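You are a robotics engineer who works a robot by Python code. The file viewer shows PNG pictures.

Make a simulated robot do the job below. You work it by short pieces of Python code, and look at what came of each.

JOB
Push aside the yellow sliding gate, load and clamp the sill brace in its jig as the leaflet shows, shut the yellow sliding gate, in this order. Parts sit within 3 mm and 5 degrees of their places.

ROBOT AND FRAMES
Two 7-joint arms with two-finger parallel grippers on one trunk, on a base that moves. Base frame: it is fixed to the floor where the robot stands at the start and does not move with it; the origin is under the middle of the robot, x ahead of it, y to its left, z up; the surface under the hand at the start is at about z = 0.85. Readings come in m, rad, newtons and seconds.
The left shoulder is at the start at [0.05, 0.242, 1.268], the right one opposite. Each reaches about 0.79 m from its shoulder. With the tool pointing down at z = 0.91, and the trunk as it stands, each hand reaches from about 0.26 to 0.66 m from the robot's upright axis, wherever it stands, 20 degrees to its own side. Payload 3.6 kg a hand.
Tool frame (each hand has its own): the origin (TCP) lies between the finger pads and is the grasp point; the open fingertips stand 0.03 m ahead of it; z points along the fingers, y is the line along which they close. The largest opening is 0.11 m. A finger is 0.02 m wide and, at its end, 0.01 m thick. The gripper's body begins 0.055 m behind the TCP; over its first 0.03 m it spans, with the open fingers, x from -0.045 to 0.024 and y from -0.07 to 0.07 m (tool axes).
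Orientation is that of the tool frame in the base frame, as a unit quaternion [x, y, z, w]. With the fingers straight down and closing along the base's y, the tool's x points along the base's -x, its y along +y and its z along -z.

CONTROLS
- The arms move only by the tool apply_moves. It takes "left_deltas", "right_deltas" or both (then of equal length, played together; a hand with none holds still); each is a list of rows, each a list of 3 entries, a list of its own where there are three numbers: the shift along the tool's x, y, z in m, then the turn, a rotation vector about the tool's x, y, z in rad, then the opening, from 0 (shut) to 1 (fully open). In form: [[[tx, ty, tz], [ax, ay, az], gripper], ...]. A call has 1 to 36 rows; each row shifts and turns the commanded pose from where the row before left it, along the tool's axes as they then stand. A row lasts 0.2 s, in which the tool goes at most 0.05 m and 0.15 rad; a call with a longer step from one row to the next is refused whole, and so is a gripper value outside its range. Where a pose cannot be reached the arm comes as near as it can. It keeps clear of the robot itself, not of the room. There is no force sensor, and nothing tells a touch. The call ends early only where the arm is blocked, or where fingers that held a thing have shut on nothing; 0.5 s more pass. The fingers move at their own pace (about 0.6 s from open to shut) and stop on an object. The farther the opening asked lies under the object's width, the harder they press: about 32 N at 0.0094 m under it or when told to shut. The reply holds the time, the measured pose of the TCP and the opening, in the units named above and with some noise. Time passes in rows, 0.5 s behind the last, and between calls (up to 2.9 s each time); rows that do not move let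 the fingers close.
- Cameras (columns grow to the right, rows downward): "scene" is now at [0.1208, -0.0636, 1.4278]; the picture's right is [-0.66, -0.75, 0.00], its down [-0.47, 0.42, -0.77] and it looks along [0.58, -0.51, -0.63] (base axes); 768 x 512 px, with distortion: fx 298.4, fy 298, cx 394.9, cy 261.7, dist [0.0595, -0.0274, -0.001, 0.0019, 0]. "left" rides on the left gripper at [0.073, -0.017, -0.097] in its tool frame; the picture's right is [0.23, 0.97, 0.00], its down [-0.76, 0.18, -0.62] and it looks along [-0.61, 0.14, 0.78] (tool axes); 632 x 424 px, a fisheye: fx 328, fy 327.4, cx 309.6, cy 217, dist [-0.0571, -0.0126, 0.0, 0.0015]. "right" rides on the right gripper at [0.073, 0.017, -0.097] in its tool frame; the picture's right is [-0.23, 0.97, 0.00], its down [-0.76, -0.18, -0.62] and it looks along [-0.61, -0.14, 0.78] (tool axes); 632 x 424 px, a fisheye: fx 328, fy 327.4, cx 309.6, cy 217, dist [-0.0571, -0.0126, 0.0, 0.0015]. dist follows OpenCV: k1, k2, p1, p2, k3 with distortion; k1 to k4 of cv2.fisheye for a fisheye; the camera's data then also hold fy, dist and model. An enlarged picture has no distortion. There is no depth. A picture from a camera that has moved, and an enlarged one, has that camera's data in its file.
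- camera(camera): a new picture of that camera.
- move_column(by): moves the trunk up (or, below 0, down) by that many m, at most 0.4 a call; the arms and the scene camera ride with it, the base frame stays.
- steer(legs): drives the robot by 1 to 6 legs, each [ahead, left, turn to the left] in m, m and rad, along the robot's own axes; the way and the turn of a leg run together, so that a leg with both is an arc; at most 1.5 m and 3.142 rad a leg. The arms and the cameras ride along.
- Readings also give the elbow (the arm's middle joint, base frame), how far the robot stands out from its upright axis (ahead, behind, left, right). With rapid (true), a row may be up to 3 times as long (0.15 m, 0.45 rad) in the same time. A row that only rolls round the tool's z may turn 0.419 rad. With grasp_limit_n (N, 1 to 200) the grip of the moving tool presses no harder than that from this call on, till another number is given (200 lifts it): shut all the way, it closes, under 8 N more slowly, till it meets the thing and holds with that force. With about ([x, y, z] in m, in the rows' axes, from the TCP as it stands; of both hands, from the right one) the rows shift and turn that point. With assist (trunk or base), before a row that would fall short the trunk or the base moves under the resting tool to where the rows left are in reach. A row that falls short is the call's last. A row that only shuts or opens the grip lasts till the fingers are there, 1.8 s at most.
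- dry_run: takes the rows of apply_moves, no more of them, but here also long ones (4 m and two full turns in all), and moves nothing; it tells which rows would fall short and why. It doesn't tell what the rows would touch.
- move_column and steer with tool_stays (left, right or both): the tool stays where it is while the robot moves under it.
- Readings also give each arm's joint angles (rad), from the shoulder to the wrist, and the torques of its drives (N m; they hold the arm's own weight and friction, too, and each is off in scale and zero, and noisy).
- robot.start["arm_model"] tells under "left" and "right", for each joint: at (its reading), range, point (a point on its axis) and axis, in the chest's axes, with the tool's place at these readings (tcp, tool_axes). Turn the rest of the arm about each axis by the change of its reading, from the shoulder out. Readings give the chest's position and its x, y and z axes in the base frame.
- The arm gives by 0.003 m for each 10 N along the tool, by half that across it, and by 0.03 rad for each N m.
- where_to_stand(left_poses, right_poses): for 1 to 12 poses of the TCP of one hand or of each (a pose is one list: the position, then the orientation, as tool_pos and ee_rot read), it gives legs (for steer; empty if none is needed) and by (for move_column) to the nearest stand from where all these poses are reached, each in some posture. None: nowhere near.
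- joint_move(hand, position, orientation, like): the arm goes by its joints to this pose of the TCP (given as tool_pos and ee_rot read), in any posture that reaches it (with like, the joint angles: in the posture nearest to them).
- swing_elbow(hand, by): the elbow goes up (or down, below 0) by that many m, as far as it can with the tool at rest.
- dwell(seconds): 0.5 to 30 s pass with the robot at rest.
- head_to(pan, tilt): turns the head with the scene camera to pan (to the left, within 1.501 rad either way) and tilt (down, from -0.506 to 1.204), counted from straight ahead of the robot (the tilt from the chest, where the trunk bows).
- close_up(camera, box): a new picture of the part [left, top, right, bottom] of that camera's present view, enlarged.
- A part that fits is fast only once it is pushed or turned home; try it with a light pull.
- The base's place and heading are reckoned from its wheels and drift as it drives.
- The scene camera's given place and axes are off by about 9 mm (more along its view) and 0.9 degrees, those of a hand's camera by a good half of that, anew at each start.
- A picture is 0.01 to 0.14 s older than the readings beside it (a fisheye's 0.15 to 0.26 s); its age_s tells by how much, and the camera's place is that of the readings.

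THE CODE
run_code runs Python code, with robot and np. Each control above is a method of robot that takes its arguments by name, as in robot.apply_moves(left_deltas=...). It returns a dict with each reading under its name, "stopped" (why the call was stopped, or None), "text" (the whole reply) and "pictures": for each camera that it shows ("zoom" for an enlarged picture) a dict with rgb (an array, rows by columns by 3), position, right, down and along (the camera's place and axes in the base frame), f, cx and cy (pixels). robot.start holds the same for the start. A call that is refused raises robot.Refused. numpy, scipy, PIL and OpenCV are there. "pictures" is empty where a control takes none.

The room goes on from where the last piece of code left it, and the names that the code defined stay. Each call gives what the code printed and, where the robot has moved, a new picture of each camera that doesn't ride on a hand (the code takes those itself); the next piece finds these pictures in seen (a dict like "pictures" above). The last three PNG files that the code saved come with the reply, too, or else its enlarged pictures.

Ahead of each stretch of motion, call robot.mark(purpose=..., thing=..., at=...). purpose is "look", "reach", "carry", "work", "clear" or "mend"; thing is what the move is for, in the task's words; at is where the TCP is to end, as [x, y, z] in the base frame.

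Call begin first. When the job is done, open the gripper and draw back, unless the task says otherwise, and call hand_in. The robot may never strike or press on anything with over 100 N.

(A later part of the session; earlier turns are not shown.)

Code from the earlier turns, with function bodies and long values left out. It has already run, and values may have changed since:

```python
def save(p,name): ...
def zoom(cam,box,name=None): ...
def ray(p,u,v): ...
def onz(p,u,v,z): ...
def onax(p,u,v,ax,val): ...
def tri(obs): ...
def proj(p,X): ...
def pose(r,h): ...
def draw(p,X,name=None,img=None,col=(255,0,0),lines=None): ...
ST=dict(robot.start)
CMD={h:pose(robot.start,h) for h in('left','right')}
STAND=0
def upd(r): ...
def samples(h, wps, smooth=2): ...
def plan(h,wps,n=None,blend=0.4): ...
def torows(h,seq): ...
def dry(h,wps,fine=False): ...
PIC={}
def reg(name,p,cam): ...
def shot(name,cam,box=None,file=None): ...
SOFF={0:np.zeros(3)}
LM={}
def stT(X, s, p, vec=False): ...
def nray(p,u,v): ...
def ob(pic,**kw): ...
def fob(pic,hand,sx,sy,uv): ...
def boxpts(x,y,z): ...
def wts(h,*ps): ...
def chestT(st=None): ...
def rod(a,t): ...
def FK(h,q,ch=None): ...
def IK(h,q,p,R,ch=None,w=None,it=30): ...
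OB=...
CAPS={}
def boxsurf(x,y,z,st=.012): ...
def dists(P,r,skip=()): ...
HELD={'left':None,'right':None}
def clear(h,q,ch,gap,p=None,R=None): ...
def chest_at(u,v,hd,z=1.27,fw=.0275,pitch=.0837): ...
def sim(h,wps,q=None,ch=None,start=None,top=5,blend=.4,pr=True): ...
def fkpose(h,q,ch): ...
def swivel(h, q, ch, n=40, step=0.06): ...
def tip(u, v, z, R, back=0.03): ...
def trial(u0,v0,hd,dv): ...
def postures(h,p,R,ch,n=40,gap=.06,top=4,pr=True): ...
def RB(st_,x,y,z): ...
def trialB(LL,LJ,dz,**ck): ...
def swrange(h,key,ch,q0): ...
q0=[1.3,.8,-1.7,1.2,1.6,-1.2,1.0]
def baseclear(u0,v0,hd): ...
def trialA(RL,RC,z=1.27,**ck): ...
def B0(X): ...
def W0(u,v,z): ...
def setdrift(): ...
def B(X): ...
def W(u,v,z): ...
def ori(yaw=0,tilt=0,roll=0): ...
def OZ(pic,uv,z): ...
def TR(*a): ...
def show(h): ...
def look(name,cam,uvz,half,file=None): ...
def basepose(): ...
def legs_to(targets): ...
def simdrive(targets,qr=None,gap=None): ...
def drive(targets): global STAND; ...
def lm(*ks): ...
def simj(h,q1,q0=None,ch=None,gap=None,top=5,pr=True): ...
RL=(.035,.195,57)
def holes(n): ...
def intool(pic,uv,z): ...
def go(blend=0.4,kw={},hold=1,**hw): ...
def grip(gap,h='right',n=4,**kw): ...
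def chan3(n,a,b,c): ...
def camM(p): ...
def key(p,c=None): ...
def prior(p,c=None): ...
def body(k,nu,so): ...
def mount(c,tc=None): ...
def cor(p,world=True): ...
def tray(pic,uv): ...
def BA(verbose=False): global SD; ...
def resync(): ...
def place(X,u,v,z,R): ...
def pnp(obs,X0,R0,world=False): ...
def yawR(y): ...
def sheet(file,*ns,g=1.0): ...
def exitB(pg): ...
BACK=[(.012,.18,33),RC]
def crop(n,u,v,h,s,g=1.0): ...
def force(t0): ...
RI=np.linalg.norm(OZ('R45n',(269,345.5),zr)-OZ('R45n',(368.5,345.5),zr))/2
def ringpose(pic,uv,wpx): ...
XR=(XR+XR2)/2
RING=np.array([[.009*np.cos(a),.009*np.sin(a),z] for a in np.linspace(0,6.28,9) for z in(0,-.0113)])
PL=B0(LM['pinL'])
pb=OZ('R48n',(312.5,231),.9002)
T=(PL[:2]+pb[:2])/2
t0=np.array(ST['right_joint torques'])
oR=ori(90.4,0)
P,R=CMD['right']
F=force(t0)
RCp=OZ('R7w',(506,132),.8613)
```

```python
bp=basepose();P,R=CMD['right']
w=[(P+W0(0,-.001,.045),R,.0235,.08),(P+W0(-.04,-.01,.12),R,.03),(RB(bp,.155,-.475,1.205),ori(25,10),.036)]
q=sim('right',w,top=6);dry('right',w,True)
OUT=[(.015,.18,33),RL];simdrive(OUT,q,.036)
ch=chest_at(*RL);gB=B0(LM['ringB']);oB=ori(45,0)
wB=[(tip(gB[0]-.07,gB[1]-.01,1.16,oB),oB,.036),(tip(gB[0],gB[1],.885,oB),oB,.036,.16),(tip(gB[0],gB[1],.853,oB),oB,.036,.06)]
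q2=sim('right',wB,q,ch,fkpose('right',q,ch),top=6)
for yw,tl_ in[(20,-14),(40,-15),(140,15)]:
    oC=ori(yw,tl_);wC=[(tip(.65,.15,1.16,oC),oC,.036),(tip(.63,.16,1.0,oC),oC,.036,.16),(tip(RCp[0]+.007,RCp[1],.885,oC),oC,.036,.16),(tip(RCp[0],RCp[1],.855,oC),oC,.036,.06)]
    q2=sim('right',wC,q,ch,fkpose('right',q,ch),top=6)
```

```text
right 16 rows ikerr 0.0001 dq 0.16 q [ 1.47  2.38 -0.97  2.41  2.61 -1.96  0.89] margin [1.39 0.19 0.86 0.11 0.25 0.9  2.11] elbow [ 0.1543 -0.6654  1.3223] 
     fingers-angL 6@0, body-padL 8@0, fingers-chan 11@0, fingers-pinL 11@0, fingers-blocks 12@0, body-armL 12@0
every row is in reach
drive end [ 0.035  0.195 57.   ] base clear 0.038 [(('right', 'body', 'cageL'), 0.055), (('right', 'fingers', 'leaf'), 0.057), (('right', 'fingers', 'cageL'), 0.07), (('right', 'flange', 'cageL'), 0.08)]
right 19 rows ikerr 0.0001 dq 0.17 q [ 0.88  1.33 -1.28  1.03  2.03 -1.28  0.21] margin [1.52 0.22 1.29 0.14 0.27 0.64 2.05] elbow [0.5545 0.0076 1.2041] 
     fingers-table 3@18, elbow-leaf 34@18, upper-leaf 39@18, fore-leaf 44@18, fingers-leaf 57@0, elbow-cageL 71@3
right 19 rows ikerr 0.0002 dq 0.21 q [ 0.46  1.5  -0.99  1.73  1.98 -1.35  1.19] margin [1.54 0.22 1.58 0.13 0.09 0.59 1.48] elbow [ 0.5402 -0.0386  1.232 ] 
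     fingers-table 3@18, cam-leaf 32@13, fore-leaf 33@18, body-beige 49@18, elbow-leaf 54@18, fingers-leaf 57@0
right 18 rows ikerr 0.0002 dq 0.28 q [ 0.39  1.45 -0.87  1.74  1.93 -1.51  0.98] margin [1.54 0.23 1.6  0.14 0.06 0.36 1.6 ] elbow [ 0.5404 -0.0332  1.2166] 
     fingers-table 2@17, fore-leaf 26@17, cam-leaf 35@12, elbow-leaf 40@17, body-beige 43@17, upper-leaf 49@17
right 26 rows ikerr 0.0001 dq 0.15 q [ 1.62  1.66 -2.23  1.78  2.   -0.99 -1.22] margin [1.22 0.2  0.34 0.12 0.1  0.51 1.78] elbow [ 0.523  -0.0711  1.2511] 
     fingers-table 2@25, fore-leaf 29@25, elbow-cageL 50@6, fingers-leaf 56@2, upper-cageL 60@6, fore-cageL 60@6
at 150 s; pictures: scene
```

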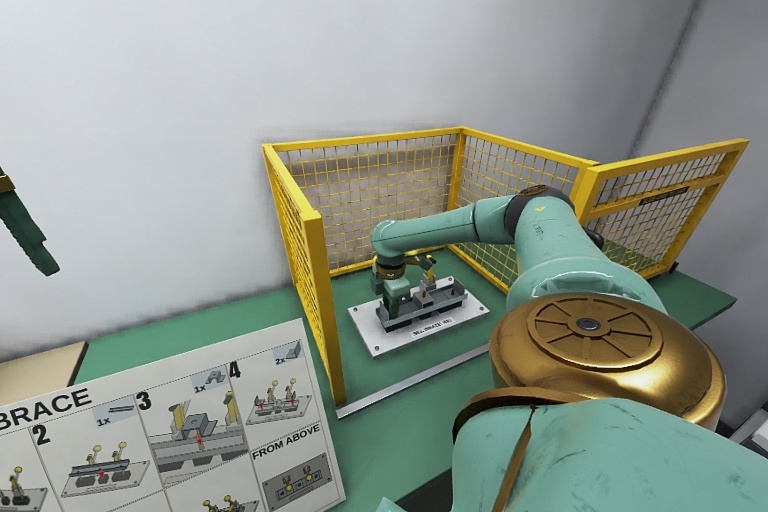

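```python
for st_ in [(.04,.20,64),(.04,.23,64),(.04,.20,69)]:
    ch=chest_at(*st_);print(st_);simdrive([(.015,.18,33),st_],q,.036);oB=ori(30,0)
    wB=[(tip(gB[0]-.07,gB[1],1.15,oB),oB,.036),(tip(gB[0],gB[1],.885,oB),oB,.036,.16),(tip(gB[0],gB[1],.853,oB),oB,.036,.06)]
    q2=sim('right',wB,q,ch,fkpose('right',q,ch),top=5)
    oC=ori(25,-14);wC=[(tip(.66,.15,1.16,oC),oC,.036),(tip(.64,.16,.99,oC),oC,.036,.16),(tip(RCp[0]+.007,RCp[1],.885,oC),oC,.036,.16),(tip(RCp[0],RCp[1],.855,oC),oC,.036,.06)]
    q2=sim('right',wC,q,ch,fkpose('right',q,ch),top=5)
```

```text
(0.04, 0.2, 64)
drive end [ 0.04  0.2  64.  ] base clear 0.032 [(('right', 'body', 'cageL'), 0.055), (('right', 'fingers', 'leaf'), 0.057), (('right', 'fingers', 'cageL'), 0.07), (('right', 'flange', 'cageL'), 0.08)]
right 18 rows ikerr 0.0001 dq 0.17 q [ 1.13  1.54 -1.79  1.14  2.2  -1.06  0.36] margin [1.51 0.21 0.78 0.14 0.27 0.84 1.96] elbow [0.5706 0.0284 1.2436] 
     fingers-table 3@17, fingers-leaf 59@0, upper-leaf 74@17, elbow-leaf 76@17, fore-leaf 83@17
right 19 rows ikerr 0.0001 dq 0.15 q [ 0.86  1.69 -1.56  1.82  1.97 -1.13  1.03] margin [1.53 0.21 1.   0.13 0.12 0.72 1.76] elbow [ 0.5572 -0.0047  1.2737] 
     fingers-table 3@18, cam-leaf 35@13, fore-leaf 49@18, body-beige 49@18, fingers-leaf 59@0
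(0.04, 0.23, 64)
drive end [ 0.04  0.23 64.  ] base clear 0.034 [(('right', 'body', 'cageL'), 0.055), (('right', 'fingers', 'leaf'), 0.057), (('right', 'fingers', 'cageL'), 0.07), (('right', 'flange', 'cageL'), 0.08)]
right 18 rows ikerr 0.0001 dq 0.17 q [ 1.27  1.58 -1.97  1.14  2.25 -1.02  0.27] margin [1.51 0.2  0.59 0.14 0.27 0.84 2.03] elbow [0.5663 0.0465 1.2489] 
     fingers-table 3@17, fingers-leaf 59@0, upper-leaf 78@17, elbow-leaf 79@17, fore-leaf 84@17
right 19 rows ikerr 0.0002 dq 0.15 q [ 1.    1.75 -1.74  1.83  1.97 -1.1   0.95] margin [1.53 0.2  0.82 0.13 0.12 0.74 1.84] elbow [0.5477 0.0083 1.281 ] 
     fingers-table 3@18, cam-leaf 35@13, fore-leaf 46@18, body-beige 49@18, fingers-leaf 59@0
(0.04, 0.2, 69)
drive end [ 0.04  0.2  69.  ] base clear 0.035 [(('right', 'body', 'cageL'), 0.055), (('right', 'fingers', 'leaf'), 0.057), (('right', 'fingers', 'cageL'), 0.07), (('right', 'flange', 'cageL'), 0.08)]
right 18 rows ikerr 0.0002 dq 0.16 q [ 1.44  1.65 -2.16  1.17  2.24 -1.    0.3 ] margin [1.49 0.2  0.4  0.14 0.27 0.86 2.02] elbow [0.5726 0.0407 1.2531] 
     fingers-table 3@17, fingers-leaf 60@0, upper-leaf 81@17, elbow-leaf 86@17, body-table 88@17
right 19 rows ikerr 0.0001 dq 0.13 q [ 1.11  1.8  -1.87  1.84  1.96 -1.07  0.98] margin [1.52 0.2  0.69 0.13 0.12 0.77 1.84] elbow [0.5569 0.0075 1.2841] 
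     fingers-table 3@18, cam-leaf 35@13, body-beige 49@18, fore-leaf 50@18, fingers-leaf 59@0
at 150 s; pictures: none, as the robot has not moved
```

```python
RL2=(.038,.205,65);OUT2=[(.012,.18,33),RL2]
r=go(right=w,hold=0);look('S52','scene',(.65,-.54,.92),70,'a.png')
if not r['stopped']:
    simdrive(OUT2)
    robot.mark(purpose='reach',thing='second ring',at=W(gB[0],gB[1],.883).tolist())
    r=drive(OUT2);setdrift()
    shot('R53','right',file='b.png');look('S53','scene',(.6,.1,1.0),75,'c.png')
```

```text
right uvz [ 0.414  -0.4927  1.204 ] tip [ 0.4188 -0.4904  1.1745] err mm [-1.6 -0.5 -1. ] rot err [ 0.0025 -0.004   0.0005] gap 0.0365 elbow [ 0.1557 -0.6641  1.3072] 
  q [1.52, 2.365, -0.993, 2.41, 2.625, -2.009, 0.929] tau [-3.16, 0.93, 4.41, -2.55, -0.15, 0.18, 0.03] chest [ 0.0474 -0.1671  1.27  ] t 154.1
drive end [ 0.038  0.205 65.   ] base clear 0.035 [(('right', 'fingers', 'leaf'), 0.057), (('right', 'body', 'cageL'), 0.059), (('right', 'fingers', 'cageL'), 0.074), (('right', 'flange', 'cageL'), 0.083)]
stopped None base [ 0.0373  0.2051 65.0116] stand 6
right uvz [0.5334 0.1504 1.2038] tip [0.5362 0.1548 1.1743] err mm [0. 0. 0.] rot err [0. 0. 0.] gap 0.0365 elbow [ 0.4038 -0.1323  1.3114] 
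  q [1.52, 2.363, -0.993, 2.409, 2.625, -2.009, 0.929] tau [-2.97, 1.28, 4.72, -2.39, -0.05, 0.08, 0.07] chest [0.0479 0.2316 1.2691] t 158.4
at 158 s; pictures: scene, a.png, b.png, c.png
```

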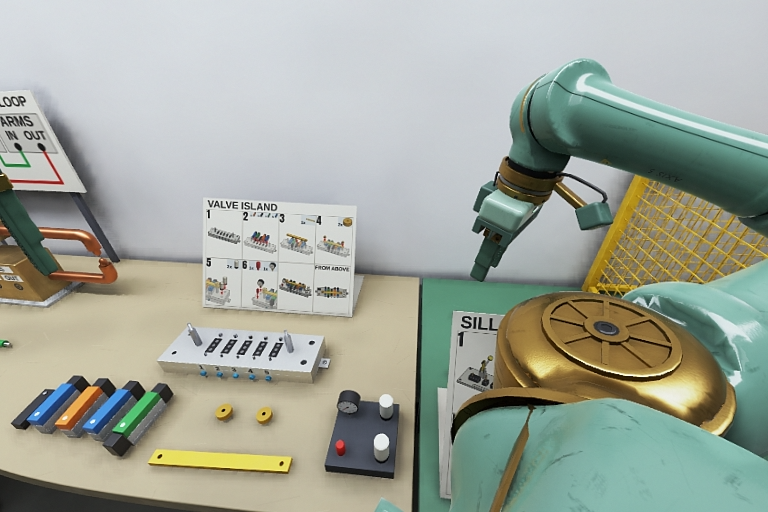

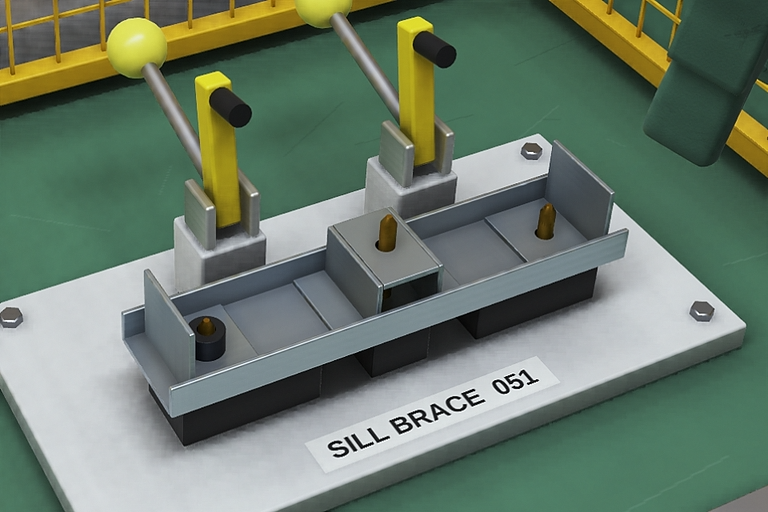

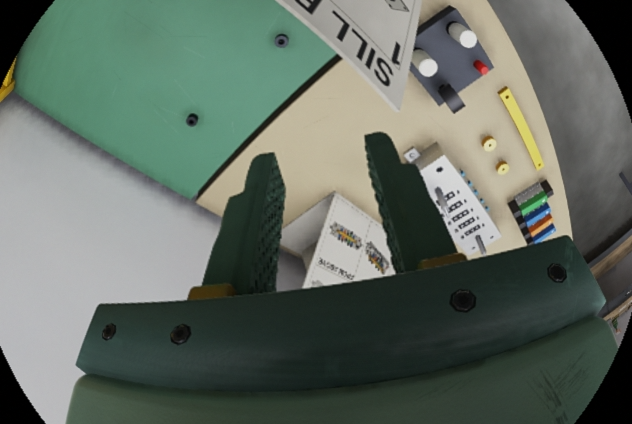

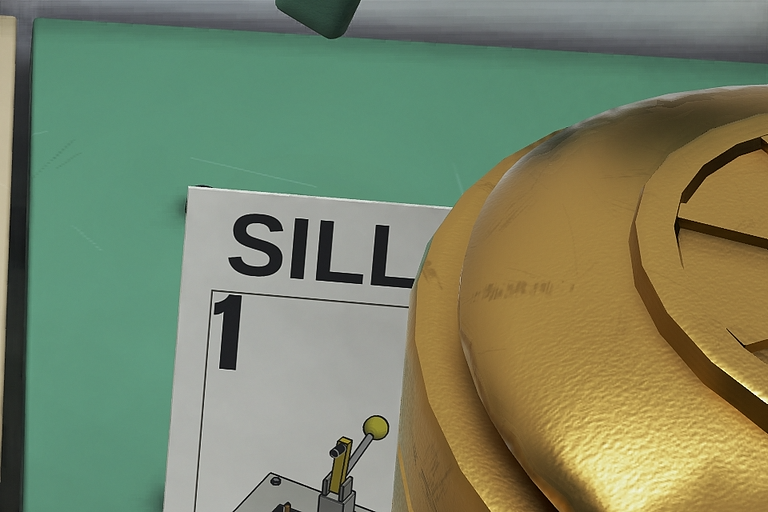

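```python
ob('R53',ringB=(191.5,121.5),ringC=(281.5,41),leafTL=(399,111));ob('S53',leafTL=(188.5,186));ob('R7w',ringC=(506,132))
BA();print(SOFF[STAND],basepose());resync();lm('ringB','ringC');gB=B0(LM['ringB']);oB=ori(30,0)
wB=[(tip(gB[0]-.07,gB[1],1.15,oB),oB,.036),(tip(gB[0],gB[1],.885,oB),oB,.036,.16)]
q2=sim('right',wB+[(tip(gB[0],gB[1],.853,oB),oB,.036,.06)],top=5);r=dry('right',wB+[(tip(gB[0],gB[1],.853,oB),oB,.036,.06)],True)
if 'every row' in r['text'] and np.abs(SOFF[STAND]).max()<.015 and B(FK('right',q2)[2][3])[2]>1.22:
    r=go(right=wB,hold=2);look('R54n','right',gB,53,'a.png');shot('R54w','right',[60,0,560,20],'b.png')
```

```text
rms 0.64 [(('R11b', -1, 1), 2.9, 0.8), (('S17', 'bMFL'), 2.5, 1.7), (('S17', 'bMFR'), 2.2, 1.5), (('R17w', 'pinR'), 1.9, 1.3), (('S17', 'bRFL'), 1.9, 1.3)]
[ 0.0019 -0.0024 -0.0024] [ 0.0404  0.2048 64.8252]
true-cmd mm [-0.1 -0.5 -0.3] rot [ 0.0001 -0.0007 -0.0008] tip [0.5391 0.1525 1.1739]
ringB [0.7774 0.1377 0.8614]
ringC [0.5905 0.1583 0.8629]
right 18 rows ikerr 0.0001 dq 0.16 q [ 1.28  1.57 -1.96  1.15  2.22 -1.03  0.33] margin [1.46 0.22 0.61 0.14 0.26 0.79 1.95] elbow [0.5701 0.035  1.247 ] 
     fingers-table 3@17, fingers-leaf 56@0, upper-leaf 77@17, elbow-leaf 79@17, fore-leaf 84@17
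every row is in reach
right uvz [0.7767 0.1373 0.916 ] tip [0.7767 0.1374 0.886 ] err mm [-0.7 -0.4  1. ] rot err [0.0019 0.0007 0.0017] gap 0.0365 elbow [0.5637 0.0171 1.2578] 
  q [1.257, 1.644, -1.819, 1.229, 2.164, -1.148, 0.417] tau [4.21, 7.03, 4.54, -1.52, -0.12, 0.09, 0.08] chest [0.0504 0.2314 1.2701] t 161.9
at 162 s; pictures: scene, a.png, b.png
```

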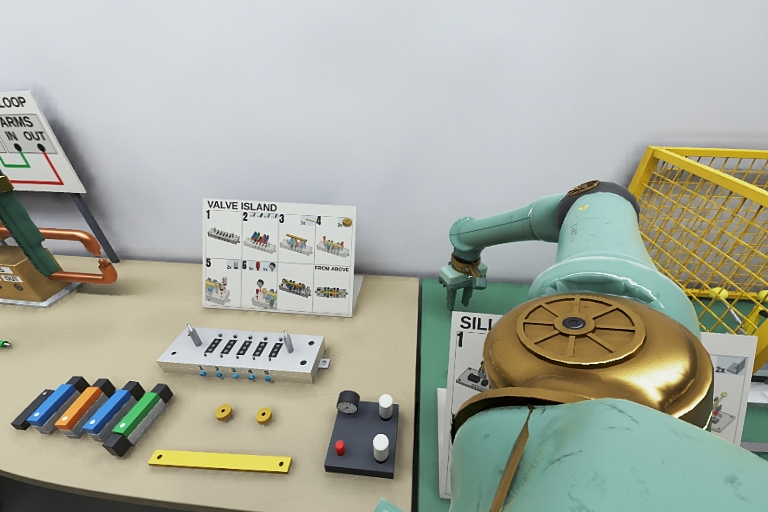

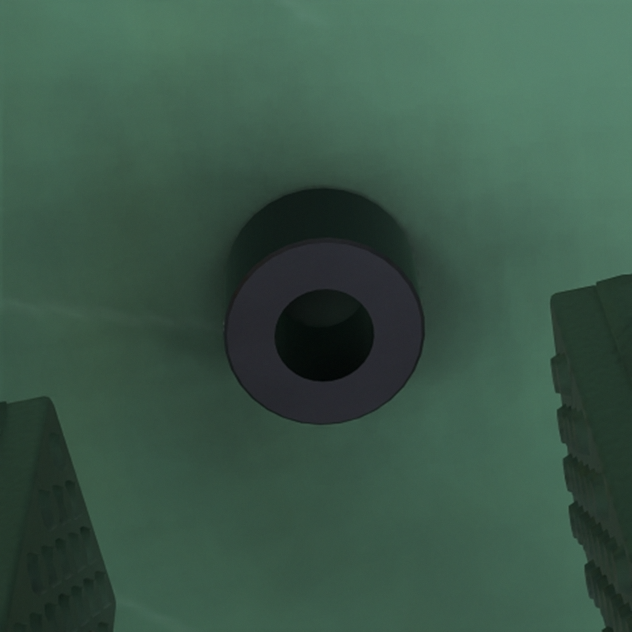

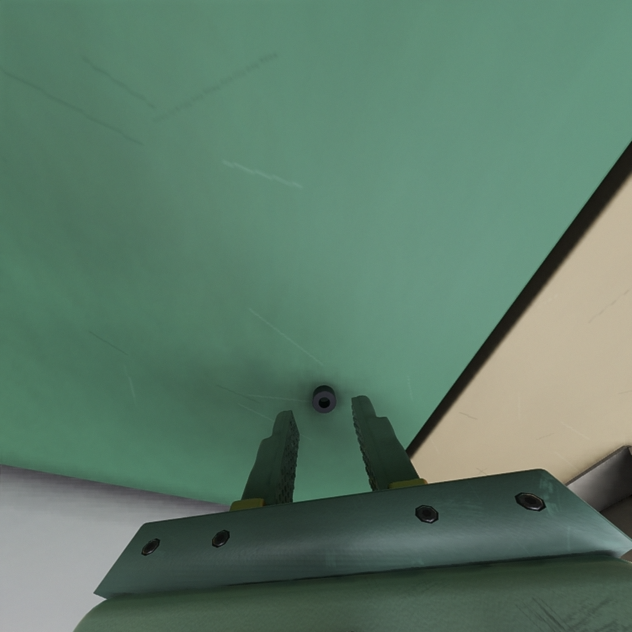

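```python
ob('R54n',ringB=(324.5,335));BA();resync()
c=OZ('R54n',(324.5,335),.8613);print(c, gB)
print(CMD['right'], basepose())
import inspect
```

```text
rms 0.64 [(('R11b', -1, 1), 2.9, 0.8), (('S17', 'bMFL'), 2.5, 1.7), (('S17', 'bMFR'), 2.2, 1.5), (('R17w', 'pinR'), 1.9, 1.3), (('S17', 'bRFL'), 1.9, 1.3)]
true-cmd mm [-1.1 -0.6  0.5] rot [ 0.0017 -0.0004  0.0019] tip [0.7764 0.1362 0.8855]
[0.7772 0.1378 0.8613] [0.7774 0.1377 0.8614]
(array([ 0.7853, -0.0479,  0.9155]), Rotation.from_matrix(array([[-0.9591, -0.2832,  0.0008],
                            [-0.2832,  0.9591,  0.0016],
                            [-0.0012,  0.0013, -1.    ]]))) [ 0.0407  0.2059 64.6648]
at 162 s; pictures: none, as the robot has not moved
```

```python
robot.mark(purpose='reach',thing='second ring',at=list(map(float,tip(c[0],c[1],.8533,oB))))
go(right=[(tip(c[0],c[1],.8533,oB),oB,None,.06)])
grip(0,n=4)
robot.mark(purpose='carry',thing='second ring',at=list(map(float,tip(c[0],c[1],.885,oB))))
go(right=[(tip(c[0],c[1],.885,oB),oB,None,.08)],hold=2)
shot('R55z','right',[272,120,377,225],'a.png');shot('R55w','right',None,'b.png')
print(RING,RI)
```

```text
right uvz [0.7788 0.1377 0.8825] tip [0.7787 0.1377 0.8525] err mm [ 1.5 -0.1 -0.8] rot err [0.0019 0.0007 0.0017] gap 0.0365 elbow [0.5687 0.038  1.2465] 
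  q [1.192, 1.562, -1.874, 1.141, 2.227, -1.037, 0.33] tau [4.9, 7.92, 3.75, -1.69, -0.11, 0.06, 0.09] chest [0.0509 0.2325 1.27  ] t 163.2
stopped None
right uvz [0.7788 0.1375 0.8834] tip [0.7788 0.1375 0.8534] err mm [ 1.6 -0.3  0.1] rot err [0.0019 0.0007 0.0017] gap 0.0166 elbow [0.5687 0.038  1.2465] 
  q [1.194, 1.564, -1.873, 1.145, 2.224, -1.037, 0.333] tau [5.07, 7.6, 3.87, -2.23, -0.04, 0.03, 0.07] chest [0.0508 0.2325 1.2701] t 164.4
right uvz [0.7777 0.1383 0.9141] tip [0.7777 0.1384 0.8841] err mm [ 0.4  0.6 -0.9] rot err [0.0019 0.0007 0.0017] gap 0.0166 elbow [0.5654 0.0175 1.2577] 
  q [1.236, 1.634, -1.801, 1.215, 2.171, -1.148, 0.412] tau [4.26, 6.66, 4.37, -1.97, 0.02, 0.05, 0.01] chest [0.0508 0.2325 1.27  ] t 165.7
[[ 0.009   0.      0.    ]
 [ 0.009   0.     -0.0113]
 [ 0.0064  0.0064  0.    ]
 [ 0.0064  0.0064 -0.0113]
 [ 0.      0.009   0.    ]
 [ 0.      0.009  -0.0113]
 [-0.0064  0.0064  0.    ]
 [-0.0064  0.0064 -0.0113]
 [-0.009   0.      0.    ]
 [-0.009   0.     -0.0113]
 [-0.0064 -0.0064  0.    ]
 [-0.0064 -0.0064 -0.0113]
 [-0.     -0.009   0.    ]
 [-0.     -0.009  -0.0113]
 [ 0.0063 -0.0064  0.    ]
 [ 0.0063 -0.0064 -0.0113]
 [ 0.009  -0.      0.    ]
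 [ 0.009  -0.     -0.0113]] 0.004451396788500885
at 166 s; pictures: scene, a.png, b.png
```

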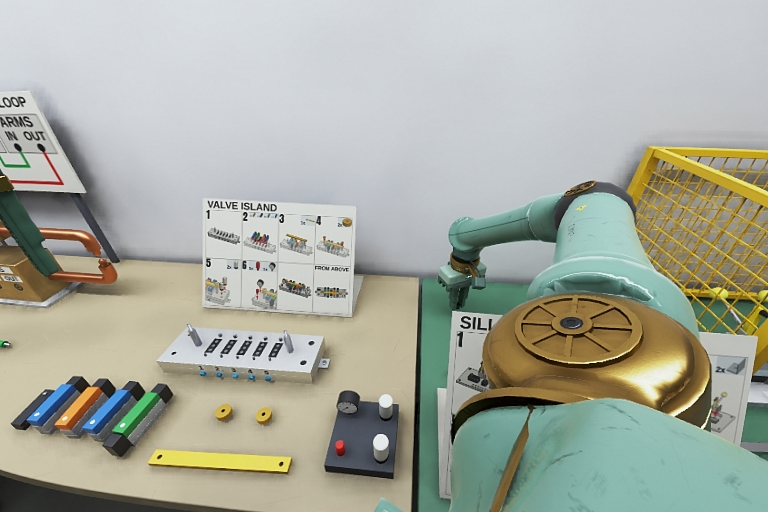

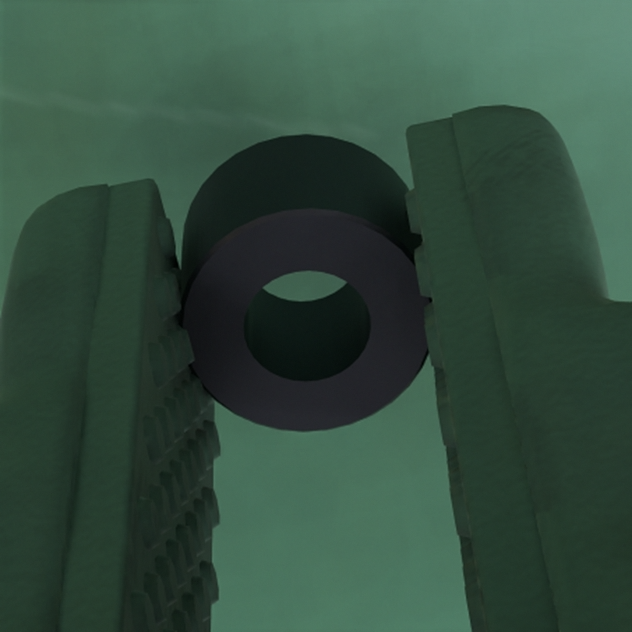

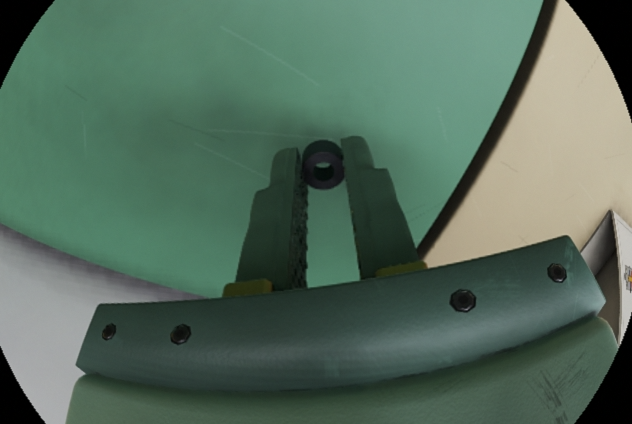

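```python
XR=ringpose('R55z',(307.5,325.5),126);print(XR)
HELD['right']=XR+(oB.inv()*yawR(0)).apply(RING)
bp=basepose()
oT=ori(57,10)
wps=[(tip(.75,.125,1.0,oB),oB,None,.25),(tip(.705,.11,1.17,ori(40,5)),ori(40,5),None,.25),(RB(bp,.155,-.48,1.215),oT,None,.25)]
print(B(RB(bp,.155,-.48,1.215)))
q=sim('right',wps);print(dry('right',wps,True))
print(BACK);simdrive(BACK,q,.0166)
```

```text
[0.0001 0.     0.0218]
[0.5406 0.138  1.215 ]
right 12 rows ikerr 0.0001 dq 0.18 q [ 1.42  2.43 -0.95  2.37  2.63 -1.93  0.79] margin [1.55 0.14 0.79 0.15 0.23 0.89 2.21] elbow [ 0.3884 -0.1378  1.3369] 
     fingers-table 46@0, held-leaf 70@11, fingers-leaf 70@11, upper-leaf 90@0, elbow-leaf 90@0
every row is in reach
{'stopped': None, 'text': 'every row is in reach', 'every row is in reach': '', 'pictures': {}}
[(0.012, 0.18, 33), (0.02, -0.185, 33)]
drive end [ 0.02  -0.185 33.   ] base clear 0.033 [(('right', 'body', 'cageL'), 0.064), (('right', 'held', 'leaf'), 0.064), (('right', 'fingers', 'leaf'), 0.067), (('right', 'fingers', 'cageL'), 0.081)]
at 166 s; pictures: scene
```

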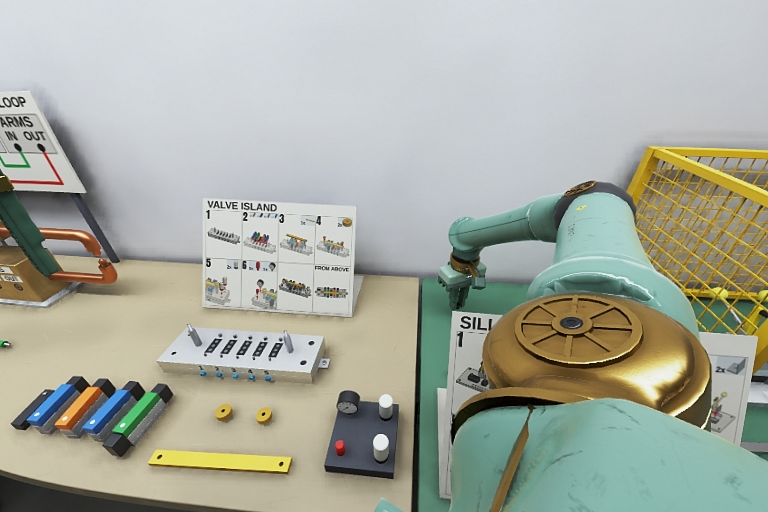

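```python
robot.mark(purpose='carry',thing='second ring',at=list(map(float,W(.649,-.634,.934))))
r=go(right=wps,hold=0)
if not r['stopped']:
    r=drive(BACK);setdrift()
    look('S56','scene',(.66,-.53,.90),95,'a.png');shot('R56w','right',None,'b.png')
```

```text
right uvz [0.5417 0.139  1.2158] tip [0.5445 0.1433 1.1862] err mm [1.1 1.  0.8] rot err [-0.0014  0.0015 -0.0045] gap 0.0166 elbow [ 0.3957 -0.1377  1.3302] 
  q [1.452, 2.403, -0.951, 2.368, 2.644, -1.979, 0.848] tau [-3.79, 1.44, 4.39, -2.72, 0.01, 0.16, -0.01] chest [0.0508 0.2325 1.27  ] t 168.6
stopped None base [ 0.0171 -0.1881 32.6937] stand 7
right uvz [ 0.4085 -0.5099  1.2135] tip [ 0.4131 -0.5077  1.1839] err mm [0. 0. 0.] rot err [0. 0. 0.] gap 0.0166 elbow [ 0.1376 -0.6649  1.3263] 
  q [1.452, 2.403, -0.953, 2.37, 2.644, -1.977, 0.848] tau [-2.91, 1.78, 4.45, -2.67, -0.03, 0.14, 0.0] chest [ 0.0421 -0.1715  1.27  ] t 174.0
at 174 s; pictures: scene, a.png, b.png
```

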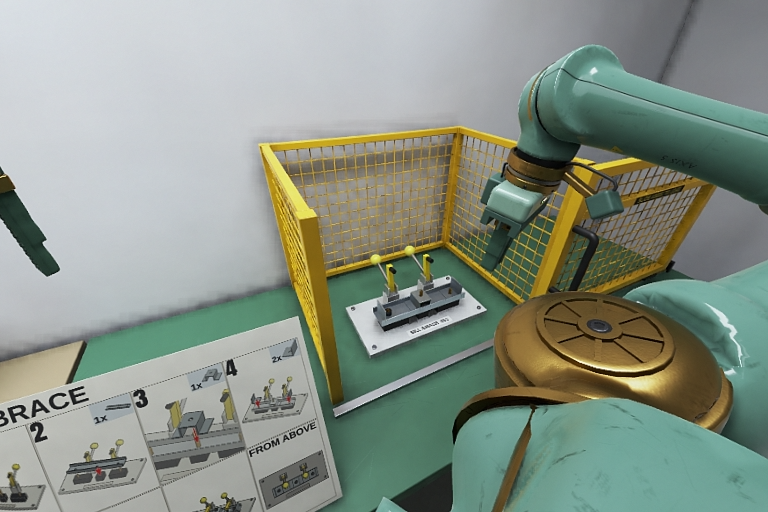

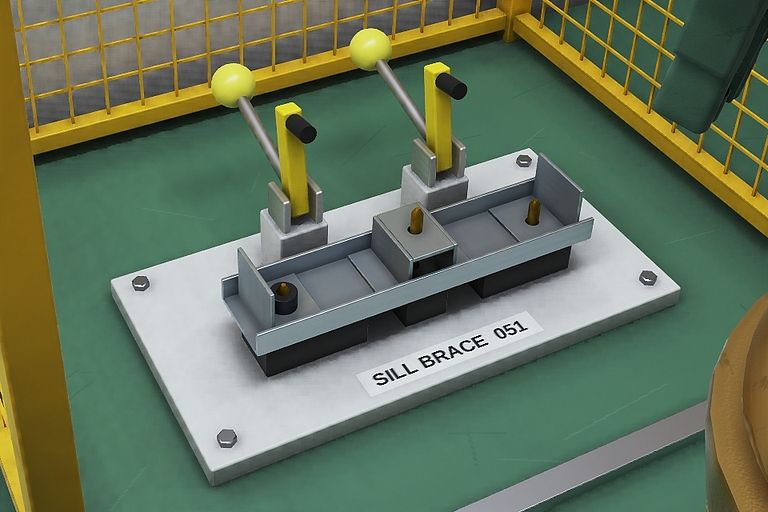

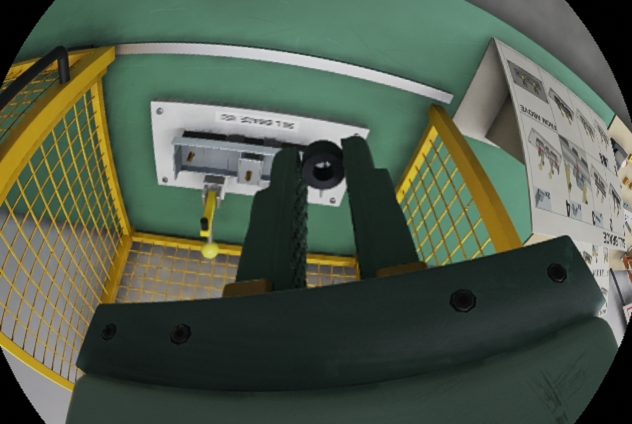

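```python
ob('S56',boltFL=(227,436.5),boltBL=(140.5,281.5),boltFR=(648.5,276.5),boltBR=(524.5,159.5),ballL=(233.5,85),ballR=(371,49.5))
shot('R56z','right',[140,80,330,270],'a.png')
BA()
for k in ('boltFL','boltFR','boltBR','boltBL','pinM','pinR','labL','labR','ballR'):
    print(k,np.round(proj(cor('R56z'),LM[k]).mean(0),1),np.round(proj(cor('S56'),LM[k]).mean(0),1))
```

```text
rms 0.64 [(('R11b', -1, 1), 2.9, 0.8), (('S17', 'bMFL'), 2.5, 1.7), (('S17', 'bMFR'), 2.2, 1.5), (('R17w', 'pinR'), 1.9, 1.3), (('S17', 'bRFL'), 1.9, 1.3)]
boltFL [709.3 239.4] [226.7 436.8]
boltFR [100.4 133.6] [648.8 276.3]
boltBR [139.8 356.8] [524.6 159.2]
boltBL [637.6 422.9] [140.6 281.6]
pinM [400.6 364.4] [418.2 208. ]
pinR [218.7 303.1] [535.6 200.2]
labL [547.5 194. ] [371.  397.3]
labR [296.9 150.5] [543.4 330.1]
ballR [288.3 558.8] [371.   49.3]
at 174 s; pictures: a.png
```

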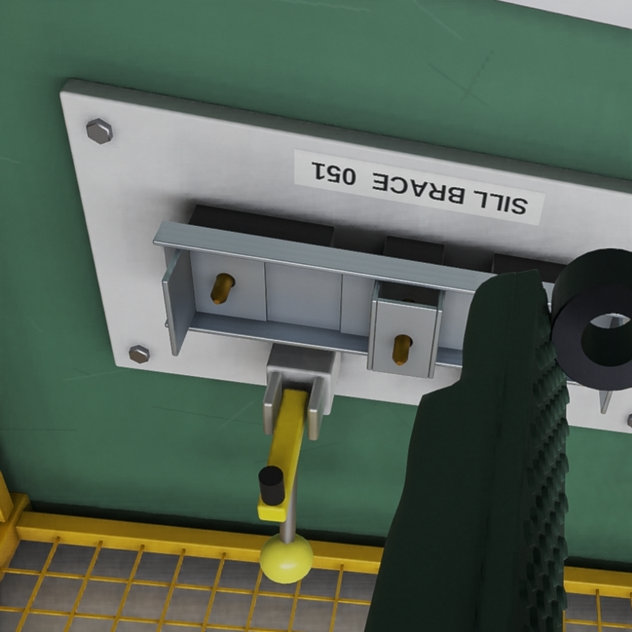

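```python
ob('R56z',boltFR=(98.5,132),boltBR=(138,355.5),ballR=(286.5,558),labR=(295.5,149.5),labL=(546,193.5));BA();setdrift();resync()
pR=B0(LM['pinR']);print(pR,basepose())
oP=ori(90.4,0)
wps=[(place(XR,.575,-.575,1.07,ori(65,4)),ori(65,4),None,.25),(place(XR,pR[0]-.004,pR[1]+.002,.975,oP),oP,None,.22),(place(XR,pR[0],pR[1],.955,oP),oP,None,.1),(place(XR,pR[0],pR[1],.936,oP),oP,None,.06)]
q=sim('right',wps,top=8);print(dry('right',wps,True)['text'])
q=sim('right',wps+[(place(XR,pR[0],pR[1],.9117,oP),oP,None,.06)],top=10)
```

```text
rms 0.63 [(('R11b', -1, 1), 2.9, 0.8), (('S17', 'bMFL'), 2.5, 1.7), (('S17', 'bMFR'), 2.2, 1.5), (('R17w', 'pinR'), 1.9, 1.3), (('S17', 'bRFL'), 1.9, 1.3)]
true-cmd mm [-0.4 -0.1  0.5] rot [-0.0001 -0.0012  0.0014] tip [ 0.4139 -0.5041  1.1844]
[ 0.6491 -0.6342  0.9196] [ 0.0161 -0.1872 33.0832]
right 14 rows ikerr 0.0001 dq 0.25 q [ 1.72  1.57 -2.1   1.06  2.21 -1.38 -1.17] margin [1.15 0.19 0.46 0.17 0.25 0.84 1.83] elbow [ 0.3813 -0.6092  1.2551] 
     fingers-angR 7@12, held-angR 8@12, held-pinR 9@13, fingers-pinR 12@13, body-padR 18@13, body-armR 18@13, held-chan 28@13, fingers-chan 31@13
every row is in reach
every row is in reach
right 16 rows ikerr 0.0001 dq 0.26 q [ 1.65  1.52 -2.16  1.01  2.27 -1.26 -1.25] margin [1.15 0.19 0.4  0.17 0.25 0.84 1.75] elbow [ 0.3917 -0.6005  1.2519] 
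     held-chan 3@15, held-pinR 5@13, fingers-pinR 6@13, fingers-chan 7@15, fingers-angR 7@13, fingers-blocks 8@15, held-angR 8@12, body-padR 9@14, body-armR 12@14, held-plate 34@15
at 174 s; pictures: scene
```

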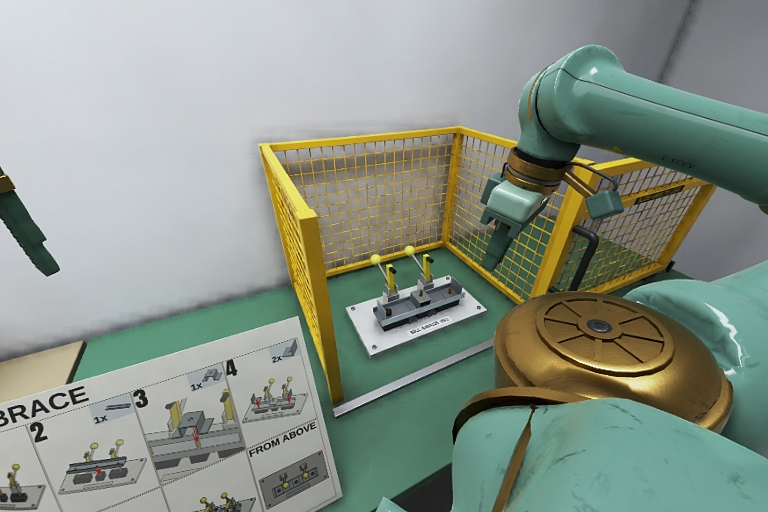

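```python
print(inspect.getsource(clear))
for k,v in CAPS.items(): print(k,v)
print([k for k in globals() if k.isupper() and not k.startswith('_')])
look('S56h','scene',B(ST['right_tool_pos'] if 'right_tool_pos' in ST else CMD['right'][0])+np.array([0,0,.05]),110,'a.png')
```

```text
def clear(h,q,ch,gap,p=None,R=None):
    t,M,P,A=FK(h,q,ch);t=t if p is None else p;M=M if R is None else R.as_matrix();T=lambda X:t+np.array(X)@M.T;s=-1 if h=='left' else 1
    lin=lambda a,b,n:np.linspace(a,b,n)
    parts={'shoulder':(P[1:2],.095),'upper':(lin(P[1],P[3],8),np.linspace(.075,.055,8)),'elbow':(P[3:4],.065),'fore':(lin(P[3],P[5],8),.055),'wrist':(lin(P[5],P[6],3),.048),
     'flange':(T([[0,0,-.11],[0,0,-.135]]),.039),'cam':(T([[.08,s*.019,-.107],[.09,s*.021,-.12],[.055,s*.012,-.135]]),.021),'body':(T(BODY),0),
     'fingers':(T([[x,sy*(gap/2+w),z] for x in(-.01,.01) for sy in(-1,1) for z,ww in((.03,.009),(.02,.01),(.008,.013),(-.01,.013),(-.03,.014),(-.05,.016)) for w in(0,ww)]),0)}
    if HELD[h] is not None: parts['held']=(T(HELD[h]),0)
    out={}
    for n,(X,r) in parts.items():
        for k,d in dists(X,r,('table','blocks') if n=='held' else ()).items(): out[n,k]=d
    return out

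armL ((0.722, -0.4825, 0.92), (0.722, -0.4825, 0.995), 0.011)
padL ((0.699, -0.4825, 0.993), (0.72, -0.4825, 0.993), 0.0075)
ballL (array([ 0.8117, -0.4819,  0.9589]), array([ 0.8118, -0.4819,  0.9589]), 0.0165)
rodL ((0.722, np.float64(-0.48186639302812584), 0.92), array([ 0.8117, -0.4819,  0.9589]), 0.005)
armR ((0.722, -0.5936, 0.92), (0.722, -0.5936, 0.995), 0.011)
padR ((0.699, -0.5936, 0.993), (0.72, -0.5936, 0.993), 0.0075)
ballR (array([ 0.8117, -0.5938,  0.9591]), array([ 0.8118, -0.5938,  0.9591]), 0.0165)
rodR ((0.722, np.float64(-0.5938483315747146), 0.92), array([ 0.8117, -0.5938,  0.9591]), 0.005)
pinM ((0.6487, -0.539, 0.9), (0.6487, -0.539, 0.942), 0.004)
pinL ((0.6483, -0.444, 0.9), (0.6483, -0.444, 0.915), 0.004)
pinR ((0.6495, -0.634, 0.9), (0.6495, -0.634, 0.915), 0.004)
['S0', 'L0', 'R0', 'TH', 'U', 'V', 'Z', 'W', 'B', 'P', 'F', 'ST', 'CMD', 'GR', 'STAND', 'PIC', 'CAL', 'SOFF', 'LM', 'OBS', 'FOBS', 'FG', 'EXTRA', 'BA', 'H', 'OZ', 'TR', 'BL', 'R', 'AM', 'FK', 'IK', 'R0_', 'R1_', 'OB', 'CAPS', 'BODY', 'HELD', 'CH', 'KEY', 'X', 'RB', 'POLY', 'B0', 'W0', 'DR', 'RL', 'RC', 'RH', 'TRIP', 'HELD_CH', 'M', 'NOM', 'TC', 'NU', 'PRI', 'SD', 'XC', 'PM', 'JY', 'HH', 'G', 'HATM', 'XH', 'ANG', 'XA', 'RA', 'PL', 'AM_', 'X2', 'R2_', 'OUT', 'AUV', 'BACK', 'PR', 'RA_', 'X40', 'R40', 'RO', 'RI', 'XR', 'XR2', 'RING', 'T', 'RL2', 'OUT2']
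at 174 s; pictures: a.png
```

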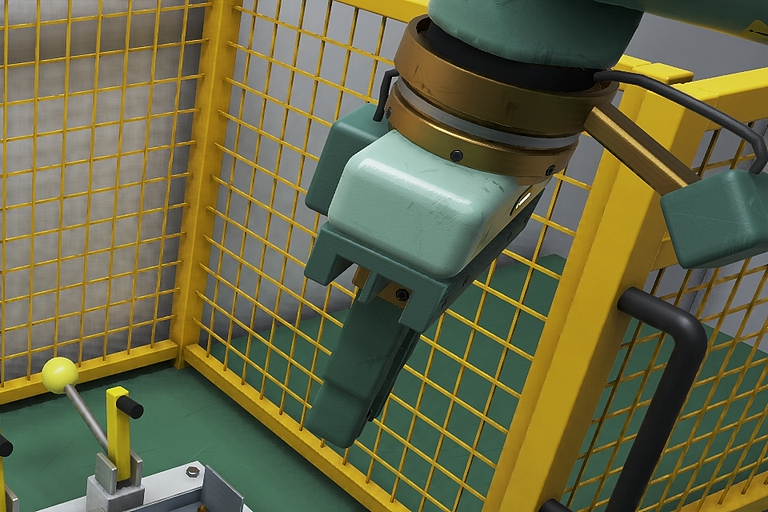

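```python
r=go(right=wps,hold=2)
shot('R57z','right',[272,100,377,205],'a.png');shot('R57b','right',[120,40,520,290],'b.png');look('S57','scene',(.66,-.60,.94),60,'c.png')
for k in ('boltFL','boltFR','boltBR','boltBL','pinM','pinR','labL','labR','ballR'):
    print(k,np.round(proj(cor('R57z'),LM[k]).mean(0),1),np.round(proj(cor('R57b'),LM[k]).mean(0),1),np.round(proj(cor('S57'),LM[k]).mean(0),1))
```

```text
right uvz [ 0.6488 -0.6333  0.9573] tip [ 0.6487 -0.6333  0.9273] err mm [-0.3  0.8 -0.5] rot err [ 0.0025  0.0032 -0.0028] gap 0.0166 elbow [ 0.3806 -0.6089  1.2541] 
  q [1.628, 1.578, -2.002, 1.063, 2.204, -1.391, -1.166] tau [5.51, 0.0, 4.68, -1.57, -0.12, 0.07, 0.1] chest [ 0.042  -0.1688  1.2676] t 177.2
boltFL [ 856.1 1380.8] [417.1 545.7] [-25.9 660.4]
boltFR [ 835.8 -864.4] [413.   95.8] [642.  407.7]
boltBR [-924.4 -377.3] [ 60.3 193.4] [445.  222.8]
boltBL [  66.5 1469.3] [258.9 563.4] [-162.5  415.3]
pinM [ 494.9 1306. ] [344.7 530.7] [277.3 299. ]
pinR [303.1 331.2] [306.3 335.4] [462.9 287. ]
labL [ 898.9 1021.4] [425.7 473.7] [202.4 598.3]
labR [907.5 234.2] [427.4 315.9] [475.2 492.5]
ballR [-1430.1  1308.6] [-41.1 531.2] [202.2  48.5]
at 177 s; pictures: scene, a.png, b.png, c.png
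```

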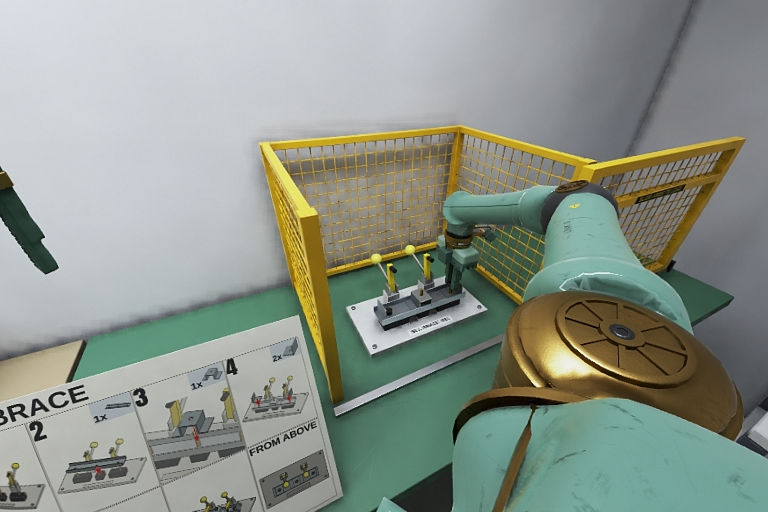

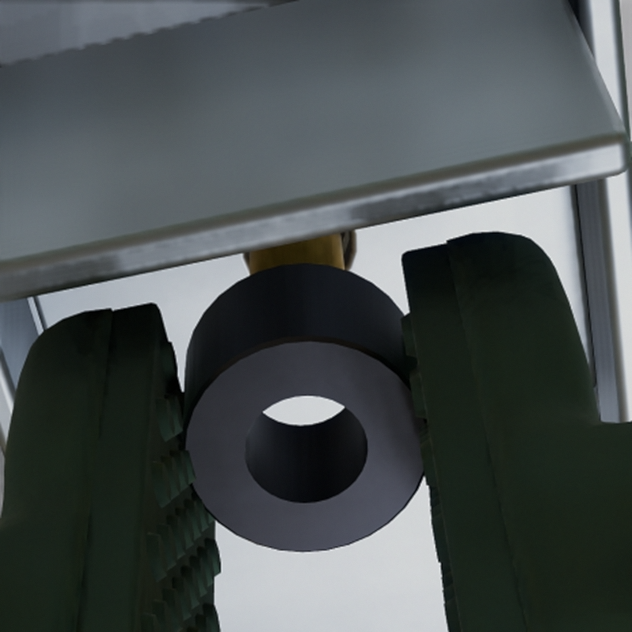

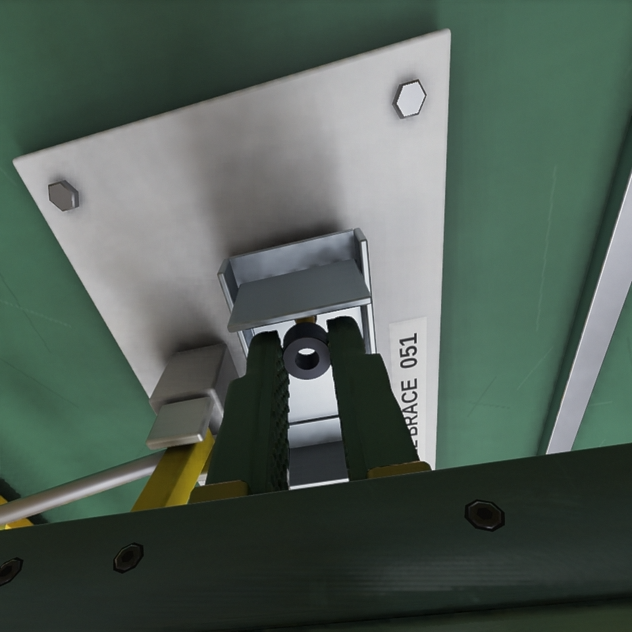

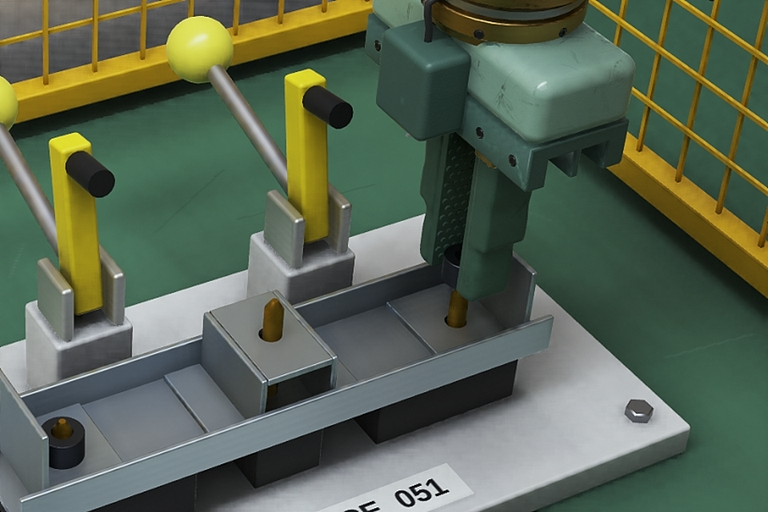

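```python
ob('R57b',boltFR=(409.5,99),boltBR=(61,196.5),labR=(426,316.5));ob('S57',boltFR=(639,409),pinM=(274.5,298.5),ballR=(200,49));BA();setdrift();resync()
XRn=ringpose('R57z',(306.5,449),122);print(XRn,XR)
print('ring',B(CMD['right'][0]+CMD['right'][1].apply(XR)),'pin',B0(LM['pinR']))
pR=B0(LM['pinR'])
for z in (.900,.905,.908,.9195):
    print(z,[np.round(proj(cor('R57z'),W0(pR[0]+d,pR[1],z)).mean(0),1) for d in(-.004,0,.004)])
```

```text
rms 0.63 [(('R11b', -1, 1), 2.9, 0.8), (('S17', 'bMFL'), 2.5, 1.7), (('S17', 'bMFR'), 2.2, 1.5), (('R17w', 'pinR'), 1.9, 1.3), (('S17', 'bRFL'), 1.9, 1.3)]
true-cmd mm [ 0.3  0.8 -0.5] rot [ 0.0017  0.003  -0.0017] tip [ 0.6489 -0.6337  0.9274]
[-0.0004 -0.      0.0223] [0.0001 0.     0.0218]
ring [ 0.6488 -0.6338  0.9355] pin [ 0.6491 -0.6342  0.9196]
0.9 [array([334.1, 224.1]), array([289.2, 233.1]), array([244.5, 242. ])]
0.905 [array([336.7, 248.9]), array([290.6, 258.1]), array([244.9, 267.2])]
0.908 [array([338.4, 264.4]), array([291.6, 273.7]), array([245.1, 282.8])]
0.9195 [array([345.1, 328.5]), array([295.4, 338.1]), array([246. , 347.6])]
at 177 s; pictures: none, as the robot has not moved
```

```python
t0=np.array(ST['right_joint torques']);oP=ori(90.4,0)
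XRm=(XR+XRn)/2;tu,tv=.6487,-.6342
r=go(right=[(place(XRm,tu,tv,.930,oP),oP,None,.04),(place(XRm,tu,tv,.9225,oP),oP,None,.03)],hold=2)
print('F',force(t0))
shot('R58z','right',[272,100,377,205],'a.png');look('S58','scene',(.66,-.60,.94),60,'c.png')
```

```text
right uvz [ 0.6496 -0.6335  0.9459] tip [ 0.6497 -0.6335  0.9159] err mm [0.9 0.9 1.4] rot err [-0.0009 -0.0044 -0.0014] gap 0.0166 elbow [ 0.3805 -0.6063  1.2523] 
  q [1.597, 1.564, -2.023, 1.052, 2.215, -1.328, -1.197] tau [5.51, 2.22, 4.19, -2.57, -0.56, -0.07, 0.07] chest [ 0.0416 -0.1687  1.2676] t 178.5
F [ 0.2447  2.5492 -1.5861]
at 179 s; pictures: scene, a.png, c.png
```

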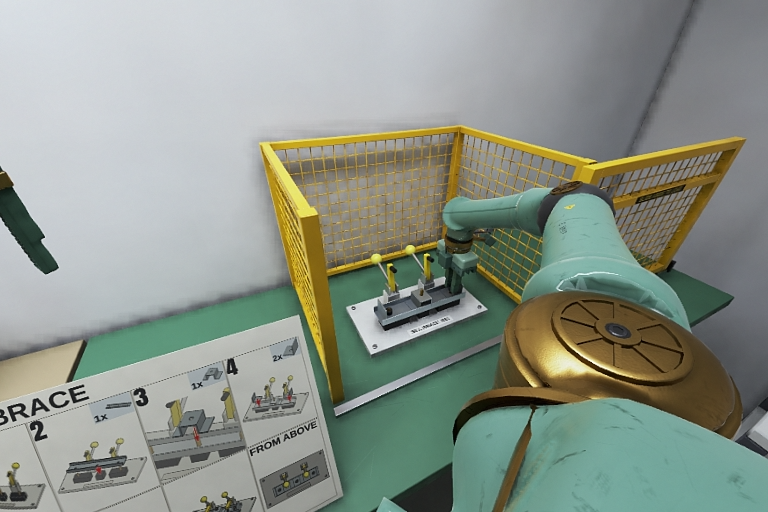

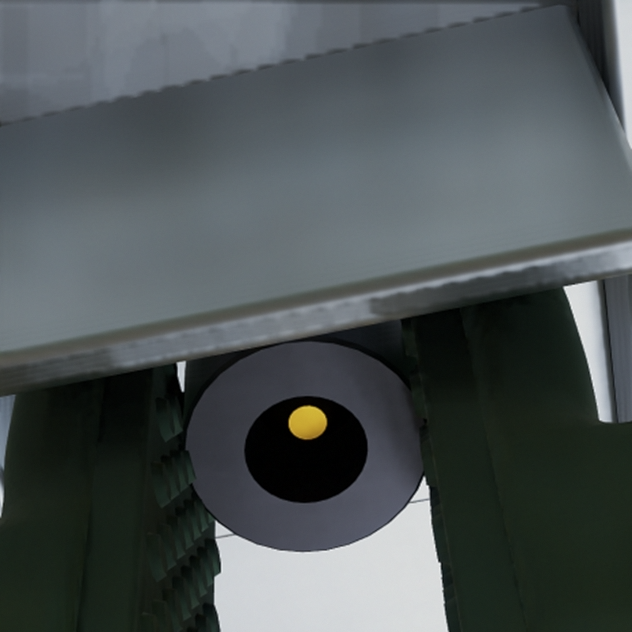

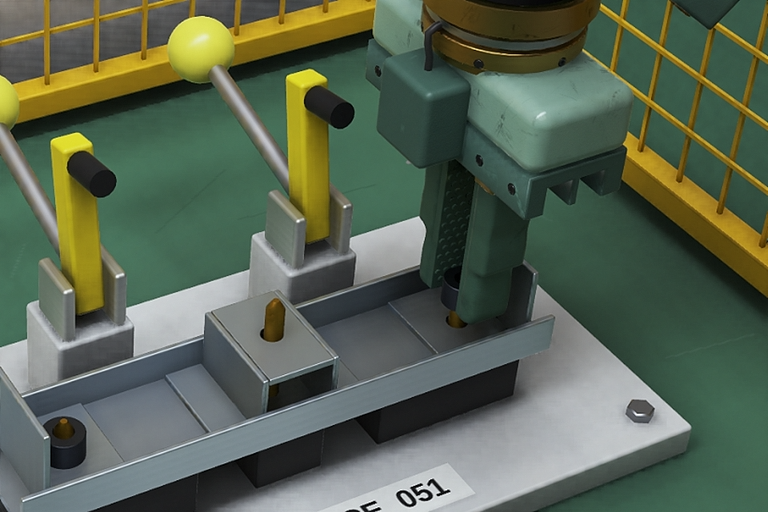

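```python
t0=np.array(ST['right_joint torques'])
r=go(right=[(place(XRm,tu,tv,.9115,oP),oP,None,.03)],hold=2)
print('F',force(t0))
shot('R59z','right',[272,100,377,205],'a.png');look('S59','scene',(.66,-.60,.94),60,'c.png')
```

```text
right uvz [ 0.6487 -0.633   0.9353] tip [ 0.6489 -0.633   0.9053] err mm [0.  1.4 1.8] rot err [-0.0009 -0.0044 -0.003 ] gap 0.0166 elbow [ 0.3856 -0.6036  1.2482] 
  q [1.566, 1.545, -2.042, 1.033, 2.238, -1.283, -1.227] tau [5.07, 2.86, 3.79, -2.84, -0.63, -0.04, 0.09] chest [ 0.0416 -0.1687  1.2676] t 179.8
F [-0.1909  0.7041  1.1446]
at 180 s; pictures: scene, a.png, c.png
```

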